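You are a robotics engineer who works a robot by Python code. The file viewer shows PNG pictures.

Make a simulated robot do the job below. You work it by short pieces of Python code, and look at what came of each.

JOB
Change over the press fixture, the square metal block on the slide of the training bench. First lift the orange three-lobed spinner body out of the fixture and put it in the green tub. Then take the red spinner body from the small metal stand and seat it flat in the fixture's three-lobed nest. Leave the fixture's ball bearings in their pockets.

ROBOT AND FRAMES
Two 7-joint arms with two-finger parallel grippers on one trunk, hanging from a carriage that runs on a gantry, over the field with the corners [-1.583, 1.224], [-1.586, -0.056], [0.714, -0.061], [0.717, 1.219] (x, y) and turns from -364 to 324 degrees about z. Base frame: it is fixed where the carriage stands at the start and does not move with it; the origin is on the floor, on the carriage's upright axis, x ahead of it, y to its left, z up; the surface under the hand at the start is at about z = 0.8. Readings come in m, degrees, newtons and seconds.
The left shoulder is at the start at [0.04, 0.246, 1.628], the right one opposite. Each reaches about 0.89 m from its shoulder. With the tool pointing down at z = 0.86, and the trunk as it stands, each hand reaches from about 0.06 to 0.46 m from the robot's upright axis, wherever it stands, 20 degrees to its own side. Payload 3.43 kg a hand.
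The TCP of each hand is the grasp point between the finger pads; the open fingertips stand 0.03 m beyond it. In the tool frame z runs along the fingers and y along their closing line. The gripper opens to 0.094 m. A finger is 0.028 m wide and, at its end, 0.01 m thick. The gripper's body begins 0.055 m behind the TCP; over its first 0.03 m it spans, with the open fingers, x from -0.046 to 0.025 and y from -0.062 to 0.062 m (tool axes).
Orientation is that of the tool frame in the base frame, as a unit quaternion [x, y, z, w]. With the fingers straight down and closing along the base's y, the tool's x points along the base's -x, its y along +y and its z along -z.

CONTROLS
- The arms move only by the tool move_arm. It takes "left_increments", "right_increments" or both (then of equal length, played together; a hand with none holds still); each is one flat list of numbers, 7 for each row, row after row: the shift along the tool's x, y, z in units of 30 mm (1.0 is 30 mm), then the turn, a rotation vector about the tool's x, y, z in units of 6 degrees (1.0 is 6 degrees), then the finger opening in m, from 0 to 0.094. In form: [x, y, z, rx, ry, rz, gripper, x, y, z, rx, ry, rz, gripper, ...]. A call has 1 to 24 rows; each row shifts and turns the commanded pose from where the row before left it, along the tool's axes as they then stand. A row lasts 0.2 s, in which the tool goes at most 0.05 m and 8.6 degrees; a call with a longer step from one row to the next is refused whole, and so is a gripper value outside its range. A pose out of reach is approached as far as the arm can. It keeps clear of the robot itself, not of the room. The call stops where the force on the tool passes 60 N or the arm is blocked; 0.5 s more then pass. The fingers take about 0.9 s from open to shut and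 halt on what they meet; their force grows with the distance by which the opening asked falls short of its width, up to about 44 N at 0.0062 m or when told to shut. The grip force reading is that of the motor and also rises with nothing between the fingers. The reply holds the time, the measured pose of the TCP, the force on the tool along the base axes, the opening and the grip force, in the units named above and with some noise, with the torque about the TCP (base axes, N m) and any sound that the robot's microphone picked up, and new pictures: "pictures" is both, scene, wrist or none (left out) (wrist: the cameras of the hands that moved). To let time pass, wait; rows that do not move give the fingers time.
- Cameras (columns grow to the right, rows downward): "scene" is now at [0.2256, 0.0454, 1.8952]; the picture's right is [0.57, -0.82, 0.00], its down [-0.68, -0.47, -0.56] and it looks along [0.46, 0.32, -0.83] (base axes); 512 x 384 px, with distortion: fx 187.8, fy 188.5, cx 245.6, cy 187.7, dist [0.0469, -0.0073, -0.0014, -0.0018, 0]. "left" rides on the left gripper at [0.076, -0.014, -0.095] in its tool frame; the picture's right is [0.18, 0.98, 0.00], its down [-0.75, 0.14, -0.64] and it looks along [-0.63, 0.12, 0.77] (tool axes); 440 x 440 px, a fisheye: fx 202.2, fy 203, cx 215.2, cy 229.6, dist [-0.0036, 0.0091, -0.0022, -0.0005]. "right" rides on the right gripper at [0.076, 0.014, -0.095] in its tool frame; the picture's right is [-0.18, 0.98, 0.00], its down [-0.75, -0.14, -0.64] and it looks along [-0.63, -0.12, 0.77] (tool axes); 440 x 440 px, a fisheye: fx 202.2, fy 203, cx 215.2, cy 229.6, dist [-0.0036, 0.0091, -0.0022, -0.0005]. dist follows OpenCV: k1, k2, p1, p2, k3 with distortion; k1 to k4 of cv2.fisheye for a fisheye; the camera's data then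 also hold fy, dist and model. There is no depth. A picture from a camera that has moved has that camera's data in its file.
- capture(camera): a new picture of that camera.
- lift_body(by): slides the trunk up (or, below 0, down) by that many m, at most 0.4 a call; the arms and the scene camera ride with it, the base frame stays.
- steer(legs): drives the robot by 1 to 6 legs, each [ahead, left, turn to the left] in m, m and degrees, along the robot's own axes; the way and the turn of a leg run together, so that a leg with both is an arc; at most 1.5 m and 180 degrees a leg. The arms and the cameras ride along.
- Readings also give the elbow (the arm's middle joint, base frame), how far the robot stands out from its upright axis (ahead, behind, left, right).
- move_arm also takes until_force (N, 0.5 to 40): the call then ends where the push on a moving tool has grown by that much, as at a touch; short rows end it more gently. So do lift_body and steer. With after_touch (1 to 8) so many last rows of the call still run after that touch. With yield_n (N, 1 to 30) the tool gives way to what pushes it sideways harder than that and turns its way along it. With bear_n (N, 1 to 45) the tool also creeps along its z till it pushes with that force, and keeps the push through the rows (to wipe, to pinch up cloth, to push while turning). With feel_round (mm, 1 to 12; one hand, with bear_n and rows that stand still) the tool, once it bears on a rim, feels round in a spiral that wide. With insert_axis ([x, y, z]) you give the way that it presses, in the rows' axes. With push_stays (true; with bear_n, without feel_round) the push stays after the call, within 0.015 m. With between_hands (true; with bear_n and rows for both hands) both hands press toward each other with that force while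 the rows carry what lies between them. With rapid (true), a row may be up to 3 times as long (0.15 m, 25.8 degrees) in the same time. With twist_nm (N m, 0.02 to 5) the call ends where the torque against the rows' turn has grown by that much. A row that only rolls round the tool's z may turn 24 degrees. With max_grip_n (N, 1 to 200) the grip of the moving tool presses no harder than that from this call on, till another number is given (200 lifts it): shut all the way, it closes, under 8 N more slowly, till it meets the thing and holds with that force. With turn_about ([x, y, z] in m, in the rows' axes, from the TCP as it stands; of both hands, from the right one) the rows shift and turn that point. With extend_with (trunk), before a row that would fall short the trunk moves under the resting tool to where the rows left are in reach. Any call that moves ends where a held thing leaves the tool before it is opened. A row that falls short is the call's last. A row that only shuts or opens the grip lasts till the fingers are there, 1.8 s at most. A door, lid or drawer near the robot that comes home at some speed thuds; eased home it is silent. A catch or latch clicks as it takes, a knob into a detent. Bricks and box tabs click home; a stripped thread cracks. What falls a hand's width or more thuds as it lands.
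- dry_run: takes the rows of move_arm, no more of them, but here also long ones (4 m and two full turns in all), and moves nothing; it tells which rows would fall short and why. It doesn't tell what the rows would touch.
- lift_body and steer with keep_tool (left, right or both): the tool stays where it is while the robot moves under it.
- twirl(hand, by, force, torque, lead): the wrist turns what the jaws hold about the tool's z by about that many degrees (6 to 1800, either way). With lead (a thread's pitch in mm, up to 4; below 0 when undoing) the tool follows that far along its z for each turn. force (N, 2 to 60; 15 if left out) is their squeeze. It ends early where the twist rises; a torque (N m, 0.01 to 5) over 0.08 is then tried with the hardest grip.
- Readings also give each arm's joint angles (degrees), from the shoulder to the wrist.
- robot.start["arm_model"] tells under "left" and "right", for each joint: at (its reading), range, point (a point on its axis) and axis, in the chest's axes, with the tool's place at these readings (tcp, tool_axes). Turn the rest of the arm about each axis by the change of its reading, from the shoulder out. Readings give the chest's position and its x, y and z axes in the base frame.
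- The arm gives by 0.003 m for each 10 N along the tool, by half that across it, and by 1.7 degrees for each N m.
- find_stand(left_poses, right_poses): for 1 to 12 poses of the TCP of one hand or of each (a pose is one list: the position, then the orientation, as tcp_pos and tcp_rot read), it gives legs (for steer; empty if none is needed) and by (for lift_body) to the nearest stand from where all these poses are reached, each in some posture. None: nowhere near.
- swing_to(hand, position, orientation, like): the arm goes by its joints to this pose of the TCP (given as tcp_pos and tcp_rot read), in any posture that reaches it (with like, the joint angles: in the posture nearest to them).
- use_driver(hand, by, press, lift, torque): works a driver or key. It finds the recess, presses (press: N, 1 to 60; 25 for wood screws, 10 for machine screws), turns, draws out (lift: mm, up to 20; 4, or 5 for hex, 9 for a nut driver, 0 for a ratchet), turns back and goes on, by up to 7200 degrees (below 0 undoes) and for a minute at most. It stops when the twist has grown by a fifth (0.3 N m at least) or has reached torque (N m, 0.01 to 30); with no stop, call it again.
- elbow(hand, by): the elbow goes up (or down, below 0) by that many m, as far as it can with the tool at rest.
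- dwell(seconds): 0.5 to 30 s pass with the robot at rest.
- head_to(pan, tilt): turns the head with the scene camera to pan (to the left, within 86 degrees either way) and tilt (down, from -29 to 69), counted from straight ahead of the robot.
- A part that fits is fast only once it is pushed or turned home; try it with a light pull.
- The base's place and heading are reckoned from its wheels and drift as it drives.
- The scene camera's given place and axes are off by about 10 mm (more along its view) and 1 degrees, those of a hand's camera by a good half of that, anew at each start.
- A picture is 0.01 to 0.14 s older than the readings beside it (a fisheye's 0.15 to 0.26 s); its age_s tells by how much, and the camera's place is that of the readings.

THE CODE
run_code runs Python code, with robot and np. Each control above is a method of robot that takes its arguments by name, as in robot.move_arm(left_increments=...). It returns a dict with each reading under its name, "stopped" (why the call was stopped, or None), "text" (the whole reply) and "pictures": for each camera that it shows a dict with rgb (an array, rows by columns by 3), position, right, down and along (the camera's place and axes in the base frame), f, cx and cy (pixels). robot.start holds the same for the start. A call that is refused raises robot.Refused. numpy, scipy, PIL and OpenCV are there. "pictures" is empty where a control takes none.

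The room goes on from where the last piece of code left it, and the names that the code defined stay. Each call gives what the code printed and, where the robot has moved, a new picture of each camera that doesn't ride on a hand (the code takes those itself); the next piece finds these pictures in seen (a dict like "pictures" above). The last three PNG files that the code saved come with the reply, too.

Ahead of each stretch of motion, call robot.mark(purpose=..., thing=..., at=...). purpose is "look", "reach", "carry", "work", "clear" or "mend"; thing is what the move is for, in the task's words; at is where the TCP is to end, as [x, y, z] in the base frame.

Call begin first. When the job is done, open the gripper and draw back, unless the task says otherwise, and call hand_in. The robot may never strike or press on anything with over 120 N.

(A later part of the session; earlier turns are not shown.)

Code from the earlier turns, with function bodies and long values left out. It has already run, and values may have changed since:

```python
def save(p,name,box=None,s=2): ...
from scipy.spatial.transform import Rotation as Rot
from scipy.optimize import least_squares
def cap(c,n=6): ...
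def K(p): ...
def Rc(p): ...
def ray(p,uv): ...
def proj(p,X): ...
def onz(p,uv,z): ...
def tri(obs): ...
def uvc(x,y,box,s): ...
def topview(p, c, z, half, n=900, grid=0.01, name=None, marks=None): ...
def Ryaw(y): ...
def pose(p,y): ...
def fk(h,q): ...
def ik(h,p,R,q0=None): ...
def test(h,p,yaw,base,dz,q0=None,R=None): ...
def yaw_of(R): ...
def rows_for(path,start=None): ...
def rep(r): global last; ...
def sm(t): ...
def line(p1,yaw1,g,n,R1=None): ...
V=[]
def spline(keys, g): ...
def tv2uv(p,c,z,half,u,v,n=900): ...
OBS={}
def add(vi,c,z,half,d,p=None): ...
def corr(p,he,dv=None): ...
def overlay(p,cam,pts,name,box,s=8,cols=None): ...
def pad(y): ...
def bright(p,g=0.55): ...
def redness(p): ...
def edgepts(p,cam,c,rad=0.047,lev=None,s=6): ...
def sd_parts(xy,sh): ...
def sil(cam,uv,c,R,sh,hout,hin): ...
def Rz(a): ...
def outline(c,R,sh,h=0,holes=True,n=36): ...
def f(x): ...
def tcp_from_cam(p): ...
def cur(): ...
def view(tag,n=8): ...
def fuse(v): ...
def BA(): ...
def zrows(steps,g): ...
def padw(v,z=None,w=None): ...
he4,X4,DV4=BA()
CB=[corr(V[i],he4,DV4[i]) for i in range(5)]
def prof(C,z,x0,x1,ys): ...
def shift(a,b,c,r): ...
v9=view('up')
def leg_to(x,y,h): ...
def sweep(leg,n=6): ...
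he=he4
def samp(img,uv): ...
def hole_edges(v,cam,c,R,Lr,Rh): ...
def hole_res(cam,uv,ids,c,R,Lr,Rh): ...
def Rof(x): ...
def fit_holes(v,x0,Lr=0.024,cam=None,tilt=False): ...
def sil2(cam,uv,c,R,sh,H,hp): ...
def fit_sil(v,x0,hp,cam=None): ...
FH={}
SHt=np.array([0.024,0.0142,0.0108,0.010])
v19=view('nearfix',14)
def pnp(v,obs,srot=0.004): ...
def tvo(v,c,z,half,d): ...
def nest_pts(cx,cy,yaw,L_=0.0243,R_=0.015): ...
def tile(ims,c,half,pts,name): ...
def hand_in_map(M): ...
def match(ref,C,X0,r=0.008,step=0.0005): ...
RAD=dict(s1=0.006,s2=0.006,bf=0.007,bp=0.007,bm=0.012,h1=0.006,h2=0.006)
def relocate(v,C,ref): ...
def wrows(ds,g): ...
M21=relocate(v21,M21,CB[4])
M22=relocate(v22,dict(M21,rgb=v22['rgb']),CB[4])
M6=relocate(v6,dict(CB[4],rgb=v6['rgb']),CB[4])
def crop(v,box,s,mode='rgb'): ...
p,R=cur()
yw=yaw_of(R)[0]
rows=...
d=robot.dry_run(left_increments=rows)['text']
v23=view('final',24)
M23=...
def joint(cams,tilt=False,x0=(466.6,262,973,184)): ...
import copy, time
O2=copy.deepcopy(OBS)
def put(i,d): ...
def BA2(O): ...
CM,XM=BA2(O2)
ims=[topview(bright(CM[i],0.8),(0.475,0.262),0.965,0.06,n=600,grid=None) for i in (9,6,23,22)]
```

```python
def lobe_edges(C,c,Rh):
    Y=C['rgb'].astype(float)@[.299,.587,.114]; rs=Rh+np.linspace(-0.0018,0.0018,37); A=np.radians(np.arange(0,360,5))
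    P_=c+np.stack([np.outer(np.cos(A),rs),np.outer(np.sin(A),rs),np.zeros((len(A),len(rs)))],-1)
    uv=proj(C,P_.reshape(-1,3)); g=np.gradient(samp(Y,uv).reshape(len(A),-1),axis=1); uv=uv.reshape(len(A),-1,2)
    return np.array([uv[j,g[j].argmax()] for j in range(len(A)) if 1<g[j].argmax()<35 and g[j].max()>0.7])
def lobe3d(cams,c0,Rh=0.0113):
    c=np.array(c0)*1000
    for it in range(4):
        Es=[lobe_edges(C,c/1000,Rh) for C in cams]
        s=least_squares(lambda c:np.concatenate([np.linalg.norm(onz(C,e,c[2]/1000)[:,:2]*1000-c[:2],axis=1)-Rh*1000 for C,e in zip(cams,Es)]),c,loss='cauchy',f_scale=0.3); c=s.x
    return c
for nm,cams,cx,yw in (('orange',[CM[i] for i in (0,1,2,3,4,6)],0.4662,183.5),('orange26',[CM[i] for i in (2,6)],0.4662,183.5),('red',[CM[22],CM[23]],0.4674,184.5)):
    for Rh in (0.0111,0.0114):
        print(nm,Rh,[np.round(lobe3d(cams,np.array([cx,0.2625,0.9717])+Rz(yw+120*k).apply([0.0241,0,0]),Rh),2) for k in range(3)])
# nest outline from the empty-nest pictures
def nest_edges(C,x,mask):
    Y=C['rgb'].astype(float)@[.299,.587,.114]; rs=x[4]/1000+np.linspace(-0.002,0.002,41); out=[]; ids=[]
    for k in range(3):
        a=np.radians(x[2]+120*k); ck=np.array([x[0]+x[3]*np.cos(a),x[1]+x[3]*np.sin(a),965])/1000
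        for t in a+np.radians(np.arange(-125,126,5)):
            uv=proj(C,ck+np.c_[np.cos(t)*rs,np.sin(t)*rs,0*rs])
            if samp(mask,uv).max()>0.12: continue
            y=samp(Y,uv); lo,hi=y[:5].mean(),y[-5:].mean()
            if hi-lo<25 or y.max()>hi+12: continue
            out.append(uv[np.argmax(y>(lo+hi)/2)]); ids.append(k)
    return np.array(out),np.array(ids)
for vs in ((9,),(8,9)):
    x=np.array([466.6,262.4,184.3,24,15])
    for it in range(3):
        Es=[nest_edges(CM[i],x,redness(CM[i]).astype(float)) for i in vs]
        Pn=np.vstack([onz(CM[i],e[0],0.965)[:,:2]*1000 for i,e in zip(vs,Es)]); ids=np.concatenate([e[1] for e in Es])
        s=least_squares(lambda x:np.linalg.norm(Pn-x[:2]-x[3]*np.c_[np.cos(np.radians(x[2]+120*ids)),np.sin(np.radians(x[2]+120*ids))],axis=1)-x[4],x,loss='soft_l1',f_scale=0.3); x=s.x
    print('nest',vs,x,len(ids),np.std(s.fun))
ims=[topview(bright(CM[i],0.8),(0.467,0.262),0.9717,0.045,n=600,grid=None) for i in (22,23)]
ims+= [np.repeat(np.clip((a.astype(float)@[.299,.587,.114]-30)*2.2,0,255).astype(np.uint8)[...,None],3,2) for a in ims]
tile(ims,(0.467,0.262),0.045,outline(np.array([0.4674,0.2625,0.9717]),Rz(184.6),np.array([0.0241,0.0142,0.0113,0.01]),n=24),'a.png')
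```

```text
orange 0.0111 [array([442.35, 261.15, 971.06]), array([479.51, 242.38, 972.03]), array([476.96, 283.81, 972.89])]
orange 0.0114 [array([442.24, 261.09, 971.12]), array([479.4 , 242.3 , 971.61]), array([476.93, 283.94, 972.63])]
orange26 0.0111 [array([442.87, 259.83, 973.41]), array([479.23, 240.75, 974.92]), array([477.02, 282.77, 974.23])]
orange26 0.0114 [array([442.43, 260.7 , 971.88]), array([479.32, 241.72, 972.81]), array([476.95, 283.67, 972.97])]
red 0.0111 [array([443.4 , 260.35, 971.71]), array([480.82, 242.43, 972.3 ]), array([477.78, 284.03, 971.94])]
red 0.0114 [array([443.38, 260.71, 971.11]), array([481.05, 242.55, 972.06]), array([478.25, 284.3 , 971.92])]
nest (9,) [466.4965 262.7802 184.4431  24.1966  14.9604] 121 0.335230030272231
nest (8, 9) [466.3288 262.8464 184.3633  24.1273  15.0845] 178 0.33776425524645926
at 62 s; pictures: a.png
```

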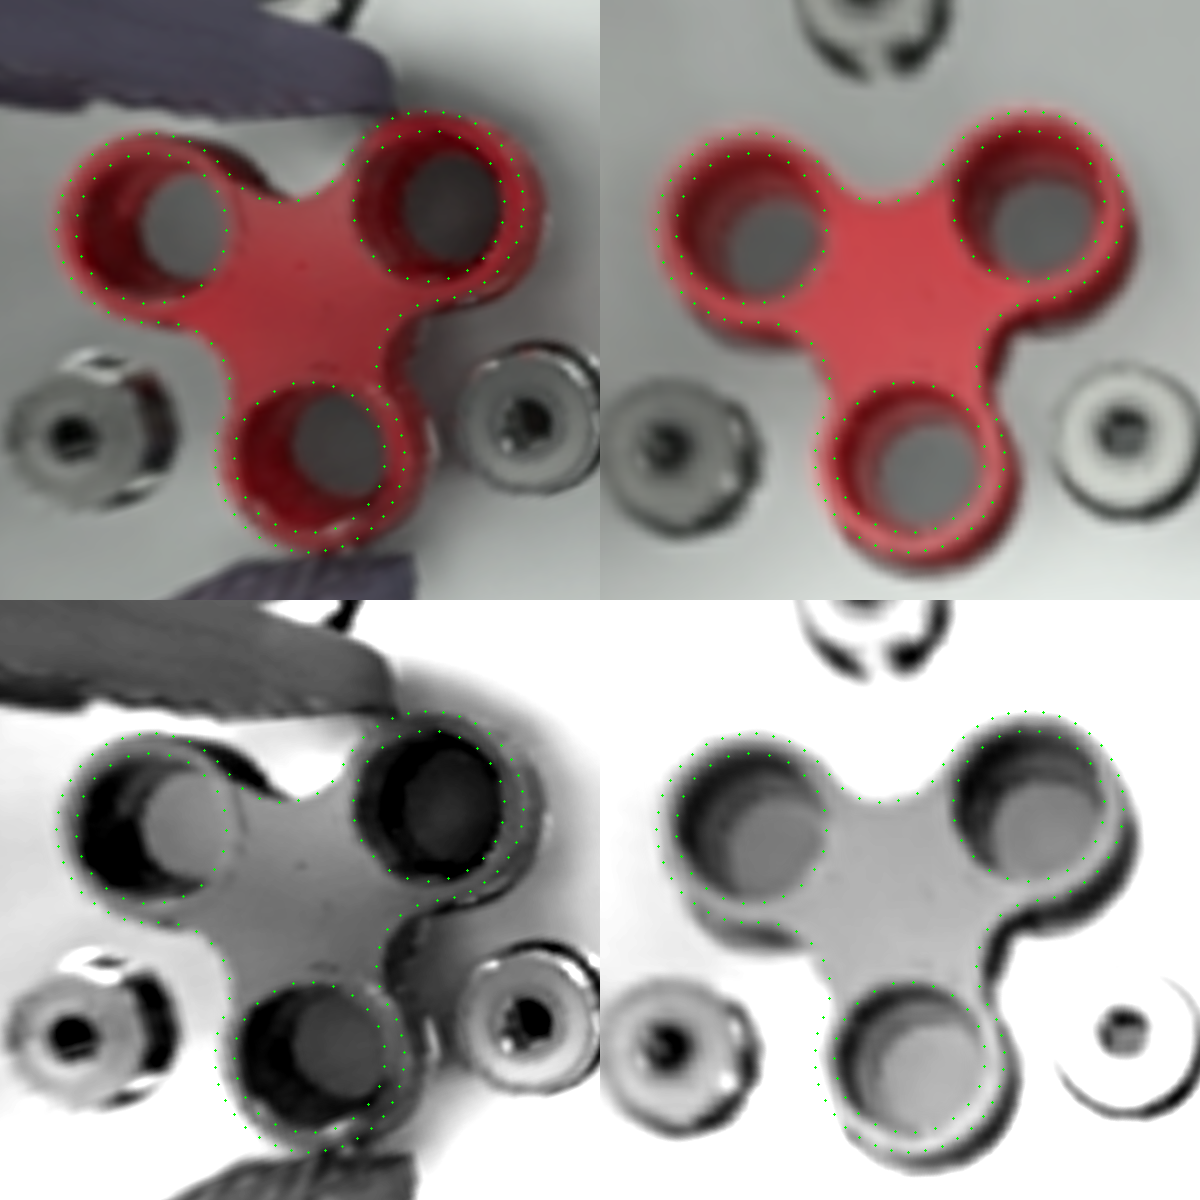

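```python
robot.mark(purpose='mend',thing='red spinner body, centre it and press it home in the nest',at=[0.459,0.262,1.002])
rows=rows_for(spline([(7,(0.452,0.2625,1.045),93.1),(11,(0.4595,0.2628,1.012),93.1)],0.067))
r=rep(robot.move_arm(left_increments=rows))
def look(tag):
    v=view(tag,16); fuse(v)
    M=relocate(v,corr(v,he),CB[4]); M=relocate(v,M,CB[4]); pm,RH=hand_in_map(M); e=RH.as_euler('ZYX',degrees=True); print('  hand in map',pm,e)
    return v,M,pm,e
v24,M24,pm,e=look('hover2')
ims=[topview(bright(C,0.8),(0.467,0.262),0.9717,0.05,n=600,grid=None) for C in (CB[3],M24)]
tile(ims,(0.467,0.262),0.05,outline(np.array([0.4664,0.2624,0.9717]),Rz(184),SHt),'a.png')
```

```text
stopped: None | t 64.3 tcp [0.4604 0.2633 1.0101] ypr [92.92 -0.    0.16] F [0.9, 0.3, -1.0] T [0.02, -0.01, -0.01] w 0.0675 gf 0.1 
  q [15.6, -7.2, -8.0, 60.8, 20.6, -76.6, 71.9] elbow [0.1211, 0.2385, 1.3146] base [0.0037, 0.0118, 11.0] chest [0.0005, 0.0137, 1.6271] rtcp [0.6428, 0.0017, 1.2502]
{"left joints allow a turn about the tool's z of": [360.0, -30.0], 'stops so far': '1, the hardest at 65 N'}
view 24 hover2 cam std [0. 0. 0.]
  tcp from cam [0.4599 0.2646 1.0126] [92.87  0.    0.21]
hover2 rot [ 0.1  -0.01  0.2 ] t [-0.7 -2.1  1.9] rms px 0.20
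hover2 rot [ 0.09 -0.    0.19] t [-0.7 -2.1  1.9] rms px 0.20
  hand in map [0.4592 0.2619 1.0133] [93.0643 -0.0874  0.1988]
at 64 s; pictures: scene, a.png
```

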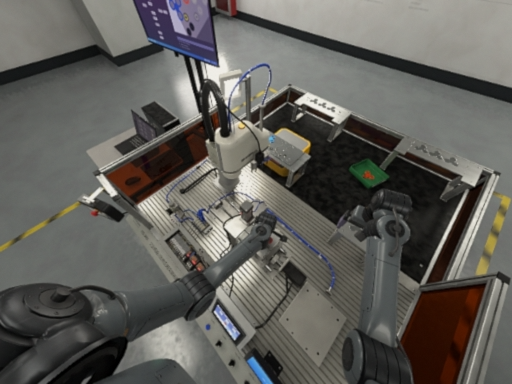

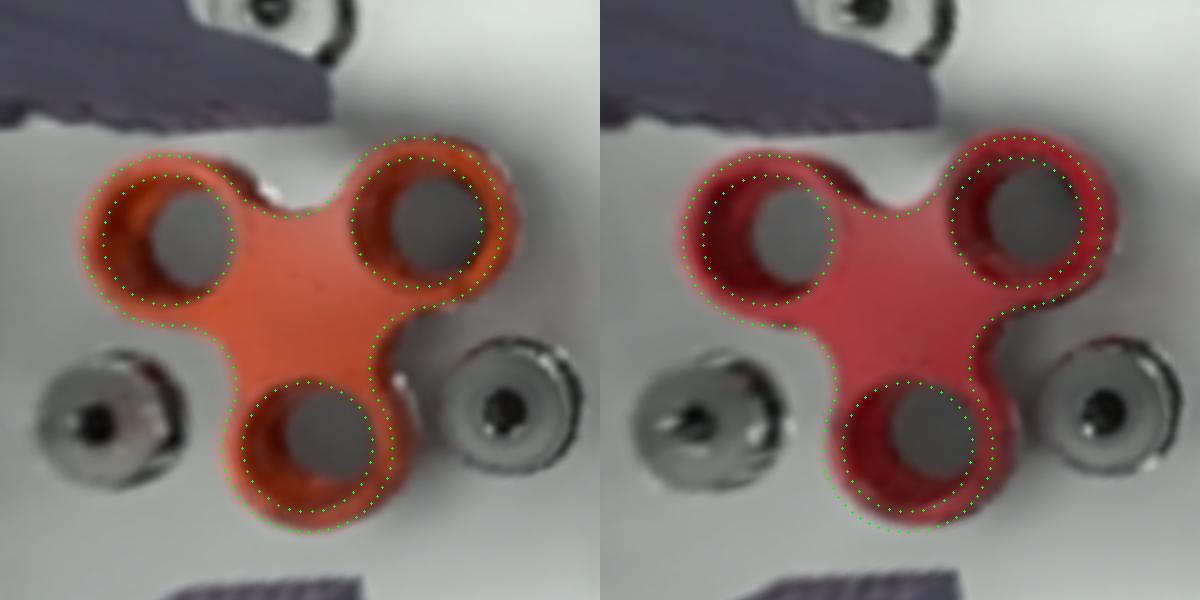

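```python
r=rep(robot.move_arm(left_increments=wrows([(-0.1,0.3,-2.5),(-0.1,0.2,-3.5),(0,0,-3),(0,0,-1.7)],0.067),until_force=4))
v25,M25,pm,e=look('low2')
assert r['stopped'] is None
r=rep(robot.move_arm(left_increments=zrows([0,0,0],0.056),max_grip_n=16))
v26,M26,pm,e=look('regrip')
for v in (v25,v26): FH[v['tag']]=fit_holes(v,fit_sil(v,(-1,-7,-29,91),0.004))
ims=[topview(bright(C,0.8),(0.467,0.262),0.9717,0.05,n=600,grid=None) for C in (M6,M21,M25,M26)]
tile(ims,(0.467,0.262),0.05,outline(np.array([0.4664,0.2624,0.9717]),Rz(184),SHt),'a.png')
```

```text
stopped: None | t 65.4 tcp [0.4605 0.2634 0.9998] ypr [92.92 -0.    0.16] F [-1.3, 0.0, -0.3] T [-0.01, 0.0, 0.0] w 0.0675 gf 0.1 
  q [16.3, -7.6, -7.0, 57.8, 19.9, -74.3, 72.0] elbow [0.1241, 0.2361, 1.3142] base [0.0037, 0.0118, 11.0] chest [0.0005, 0.0137, 1.6271] rtcp [0.6427, 0.0016, 1.2502]
{"left joints allow a turn about the tool's z of": [360.0, -30.0], 'stops so far': '1, the hardest at 65 N'}
view 25 low2 cam std [0. 0. 0.]
  tcp from cam [0.459  0.2642 0.9993] [92.75  0.05  0.2 ]
low2 rot [ 0.07 -0.08  0.24] t [ 0.2 -1.1  1.4] rms px 0.15
low2 rot [ 0.06 -0.08  0.24] t [ 0.2 -1.1  1.4] rms px 0.15
  hand in map [0.4597 0.2628 1.001 ] [92.9838 -0.0059  0.1187]
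stopped: None | t 66.8 tcp [0.4606 0.2634 0.9999] ypr [92.92  0.    0.  ] F [-0.8, -0.1, -1.0] T [-0.01, -0.02, 0.03] w 0.0616 gf 13.1 
  q [16.3, -7.6, -7.0, 57.9, 19.9, -74.3, 72.0] elbow [0.1241, 0.2361, 1.3142] base [0.0037, 0.0118, 11.0] chest [0.0005, 0.0137, 1.6271] rtcp [0.6427, 0.0016, 1.2502]
{'left_mean force': [0.01, 0.19, 0.34], 'right_mean force': [-0.17, 0.06, 0.01], "left joints allow a turn about the tool's z of": [360.0, -30.0], 'stops so far': '1, the hardest at 65 N'}
view 26 regrip cam std [0. 0. 0.]
  tcp from cam [0.459  0.2644 0.9995] [92.73  0.05  0.17]
regrip rot [ 0.03 -0.07  0.24] t [ 0.5 -1.1 -0.1] rms px 0.20
regrip rot [ 0.02 -0.07  0.24] t [ 0.5 -1.1 -0.1] rms px 0.20
  hand in map [0.4601 0.2628 0.9996] [92.9742  0.0245  0.1006]
   sil [ -2.29  -7.74 -28.16  91.94] mad 0.40
low2 [ -3.2   -7.77 -24.35  90.64  11.11] 95 mad 0.28
   sil [ -2.36  -7.07 -27.01  92.35] mad 0.46
regrip [ -1.42  -6.93 -26.87  91.86  11.45] 97 mad 0.22
at 67 s; pictures: scene, a.png
```

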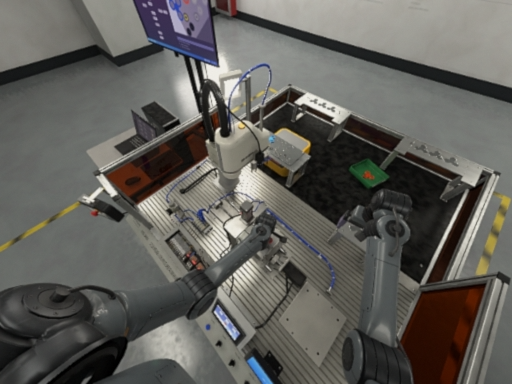

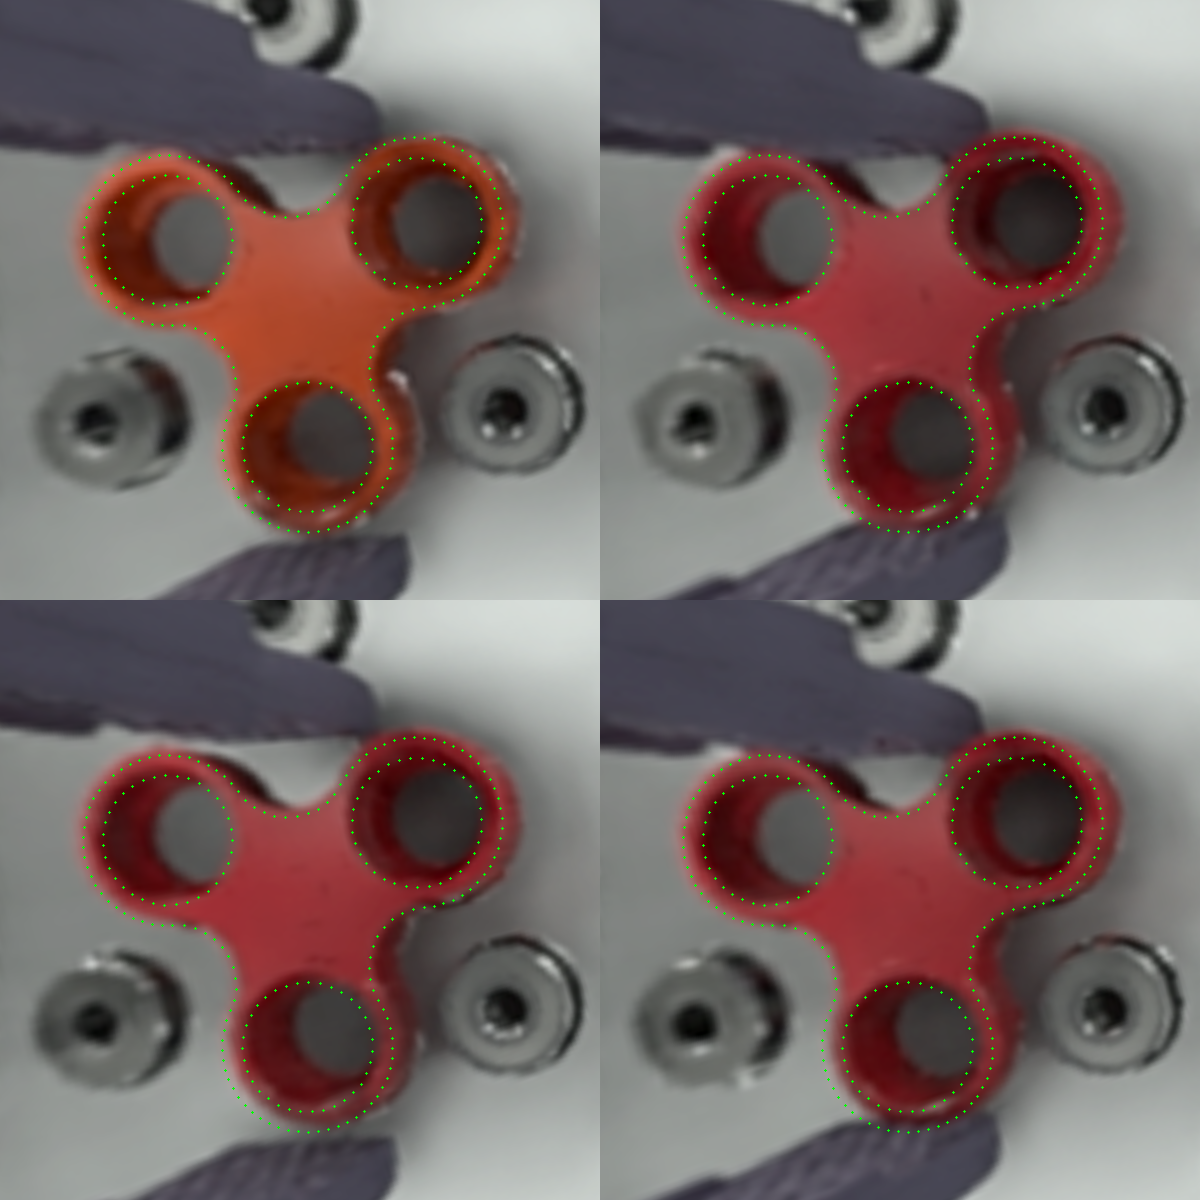

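```python
rows=wrows([(-0.6,-0.05,0.1),(-0.6,-0.05,0.1),(0,0,0),(0,0,0)],0.056); rows[5]=rows[12]=0.35/6
r=rep(robot.move_arm(left_increments=rows))
v27,M27,pm,e=look('centred')
ims=[topview(bright(C,0.8),(0.467,0.262),0.9717,0.05,n=600,grid=None) for C in (M6,M27)]
tile(ims,(0.467,0.262),0.05,outline(np.array([0.4664,0.2624,0.9717]),Rz(184),SHt),'a.png')
```

```text
stopped: None | t 67.9 tcp [0.4599 0.2638 1.0016] ypr [92.43 -0.17  0.16] F [0.3, 1.4, 0.6] T [0.03, 0.01, 0.04] w 0.0616 gf 13.0 
  q [16.0, -7.5, -7.3, 58.3, 19.8, -74.4, 71.7] elbow [0.1256, 0.2384, 1.3144] base [0.0037, 0.0118, 11.0] chest [0.0005, 0.0139, 1.6271] rtcp [0.6428, 0.002, 1.2502]
{'left_mean force': [0.93, 1.31, 0.09], 'right_mean force': [0.09, 0.3, 0.19], "left joints allow a turn about the tool's z of": [360.0, -30.0], 'stops so far': '1, the hardest at 65 N'}
view 27 centred cam std [0. 0. 0.]
  tcp from cam [0.4578 0.2638 1.001 ] [92.36 -0.04  0.1 ]
centred rot [ 0.01 -0.08  0.26] t [ 0.1 -0.7 -1.4] rms px 0.20
centred rot [ 0.02 -0.08  0.26] t [ 0.1 -0.8 -1.4] rms px 0.20
  hand in map [0.4587 0.263  0.9999] [92.6201 -0.0495  0.0181]
at 68 s; pictures: scene, a.png
```

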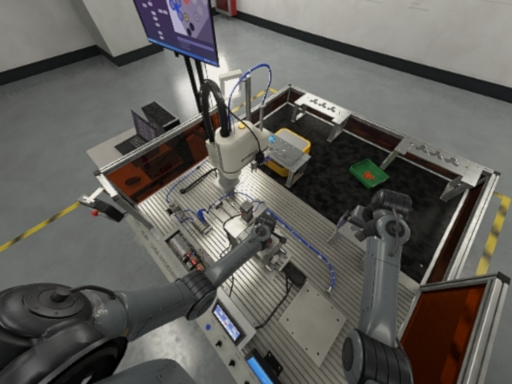

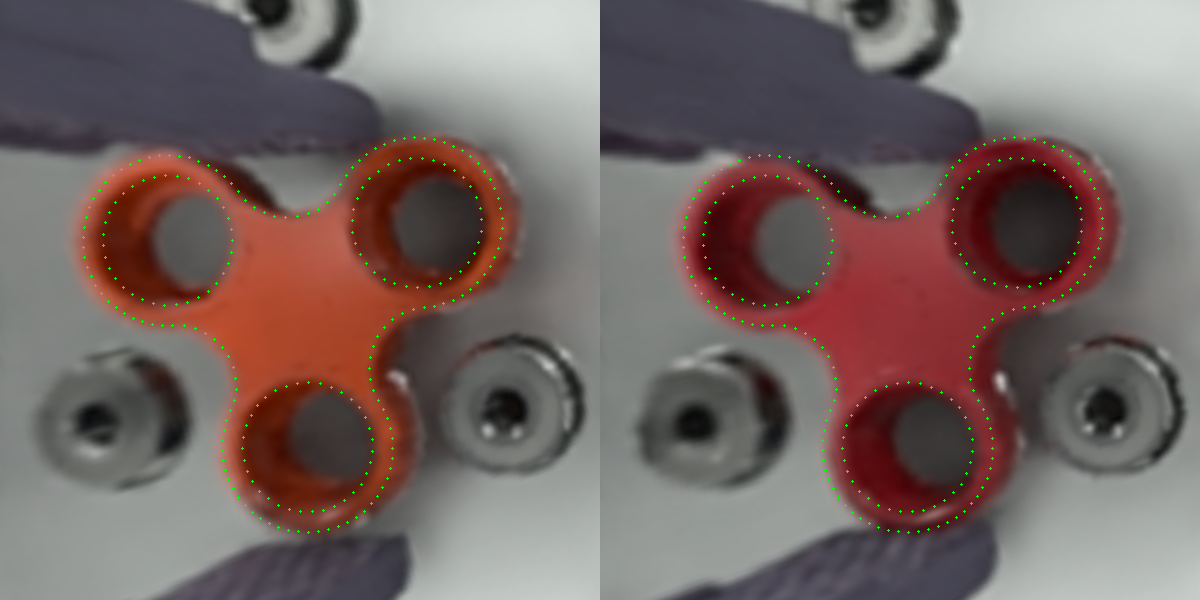

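```python
robot.mark(purpose='clear',thing='red spinner body in the nest',at=[0.40,0.25,1.12])
r=rep(robot.move_arm(left_increments=zrows([0],0.067)))
v28,M28,pm,e=look('released2')
for C in (M6,CB[4],M22,M27,M28):
    out=[]
    for k in range(3):
        c=np.array([0.4664,0.2625,0.9717])+Rz(184+120*k).apply([0.0241,0,0]); x=np.r_[c[:2]*1000,11.4]
        for it in range(3):
            e_=onz(C,lobe_edges(C,np.r_[x[:2]/1000,0.9717],x[2]/1000),0.9717)[:,:2]*1000
            x=least_squares(lambda x:np.r_[np.linalg.norm(e_-x[:2],axis=1)-x[2],np.full(20,x[2]-11.4)],x,loss='cauchy',f_scale=0.3).x
        out.append(np.round(x[:2],2))
    print(C['tag'],out)
ims=[topview(bright(C,0.8),(0.467,0.262),0.9717,0.05,n=600,grid=None) for C in (M6,M28)]
tile(ims,(0.467,0.262),0.05,outline(np.array([0.4664,0.2624,0.9717]),Rz(184),SHt),'a.png')
```

```text
stopped: None | t 68.5 tcp [0.4599 0.2636 1.0015] ypr [92.43 -0.17  0.16] F [0.6, 0.1, 0.6] T [0.01, -0.02, 0.02] w 0.0668 gf 0.0 
  q [16.0, -7.5, -7.3, 58.3, 19.8, -74.4, 71.7] elbow [0.1256, 0.2384, 1.3144] base [0.0037, 0.0118, 11.0] chest [0.0005, 0.0137, 1.6271] rtcp [0.6427, 0.0016, 1.2502]
{'left_mean force': [0.23, 0.61, 0.41], 'right_mean force': [-0.12, -0.05, 0.0], "left joints allow a turn about the tool's z of": [360.0, -30.0], 'stops so far': '1, the hardest at 65 N'}
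view 28 released2 cam std [0. 0. 0.]
  tcp from cam [0.4577 0.2637 1.0009] [92.33 -0.06  0.11]
released2 rot [ 0.07 -0.07  0.23] t [ 0.2 -0.9 -1.3] rms px 0.19
released2 rot [ 0.07 -0.07  0.23] t [ 0.2 -0.9 -1.3] rms px 0.19
  hand in map [0.4588 0.2628 1.    ] [92.5594 -0.1313  0.0355]
touch2 [array([442.46, 260.79]), array([479.39, 242.18]), array([476.98, 284.85])]
touch [array([442.62, 260.6 ]), array([479.59, 242.19]), array([477.24, 284.87])]
released [array([443.52, 260.27]), array([481.17, 242.64]), array([477.84, 284.17])]
centred [array([441.81, 260.45]), array([479.2 , 242.88]), array([476.38, 284.39])]
released2 [array([442.31, 260.27]), array([479.58, 242.17]), array([476.51, 284.02])]
at 69 s; pictures: scene, a.png
```

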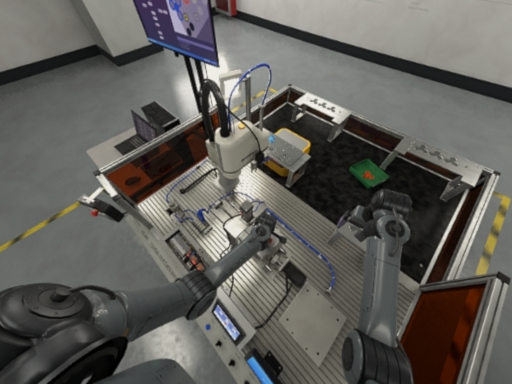

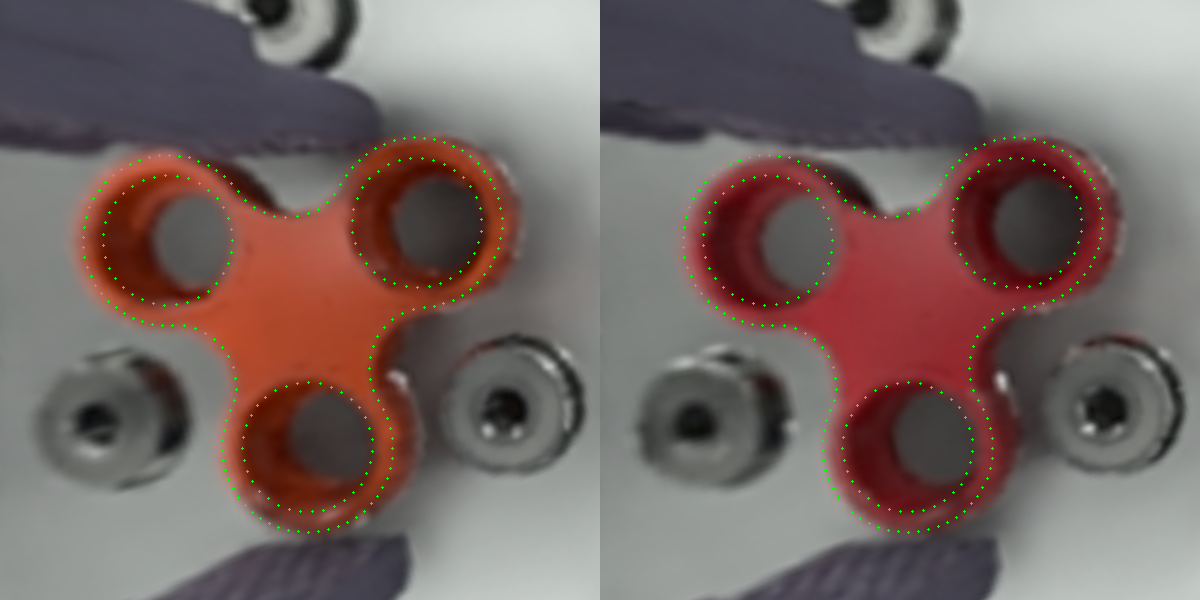

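```python
p,R=cur(); yw=yaw_of(R)[0]
rows=rows_for(spline([(3,(p[0],p[1],p[2]+0.016),yw),(5,(p[0]-0.002,p[1],p[2]+0.04),yw),(12,(0.40,0.25,1.12),yw)],lambda i:0.067 if i<6 else 0.094))
r=rep(robot.move_arm(left_increments=rows))
v29=view('end',16); fuse(v29); save(v29,'l.png')
topview(corr(v29,he),(0.47,0.26),0.9717,0.08,grid=0.01,name='b.png',marks=outline(np.array([0.4664,0.2624,0.9717]),Rz(184),SHt))
save(cap('scene',10),'s.png',(170,110,430,310),4)
```

```text
stopped: None | t 71.4 tcp [0.4004 0.2496 1.1202] ypr [92.43  0.    0.  ] F [-0.2, -0.5, 0.4] T [0.0, 0.01, -0.02] w 0.0936 gf 0.1 
  q [4.4, 2.9, -21.8, 94.6, 29.5, -98.6, 74.1] elbow [0.0454, 0.2761, 1.2958] base [0.0037, 0.0118, 11.0] chest [0.0005, 0.0137, 1.6271] rtcp [0.6427, 0.0017, 1.2502]
{"left joints allow a turn about the tool's z of": [230.0, -130.0], 'stops so far': '1, the hardest at 65 N'}
view 29 end cam std [0. 0. 0.]
  tcp from cam [0.3983 0.2493 1.1192] [92.46  0.01  0.06]
at 71 s; pictures: scene, l.png, b.png, s.png
```

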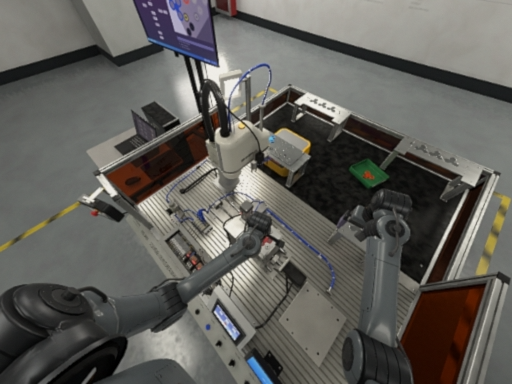

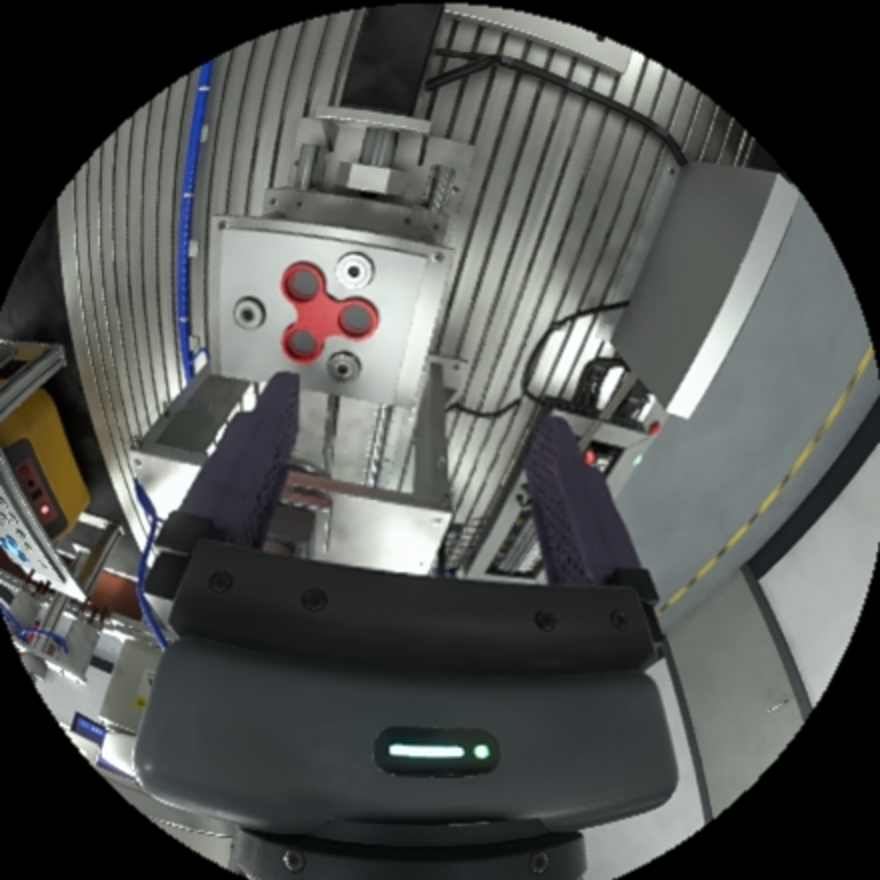

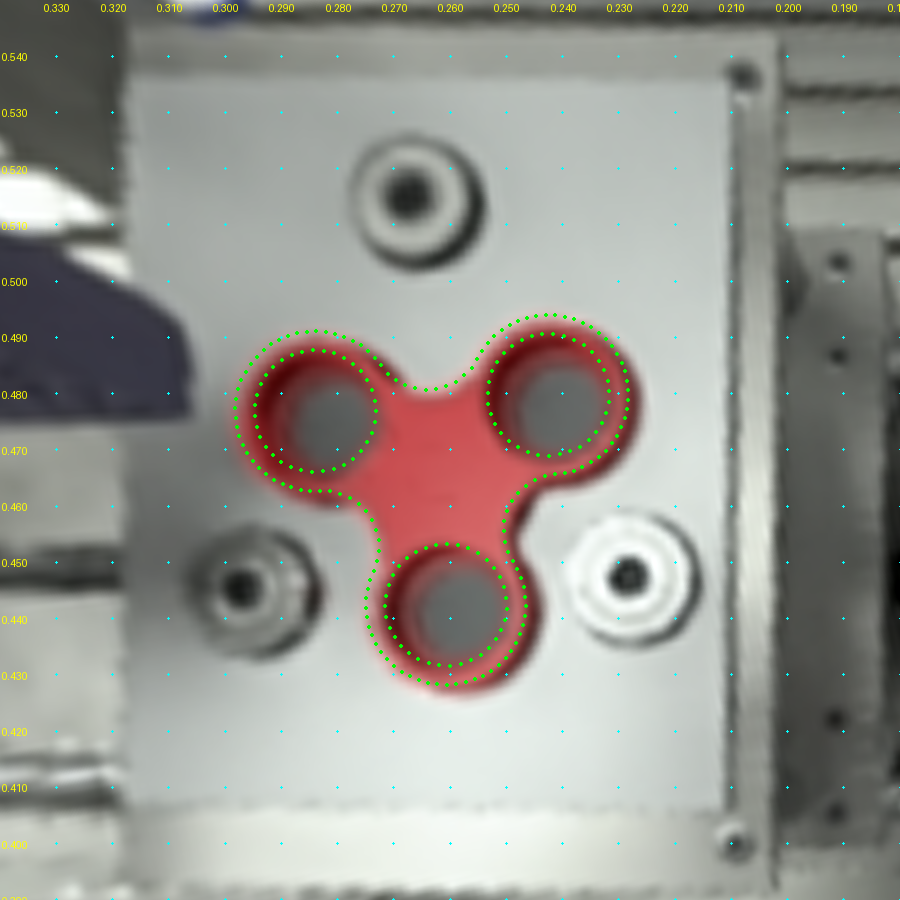

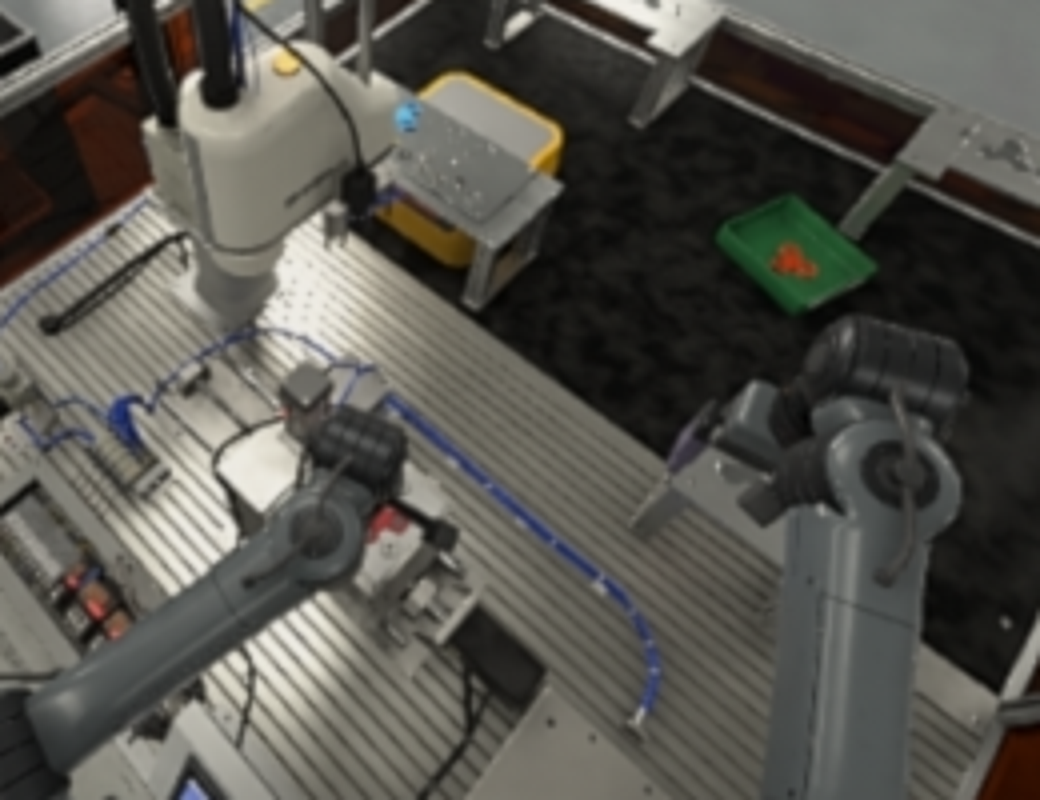

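Request:
hand_in()

```text
Handed in.
```

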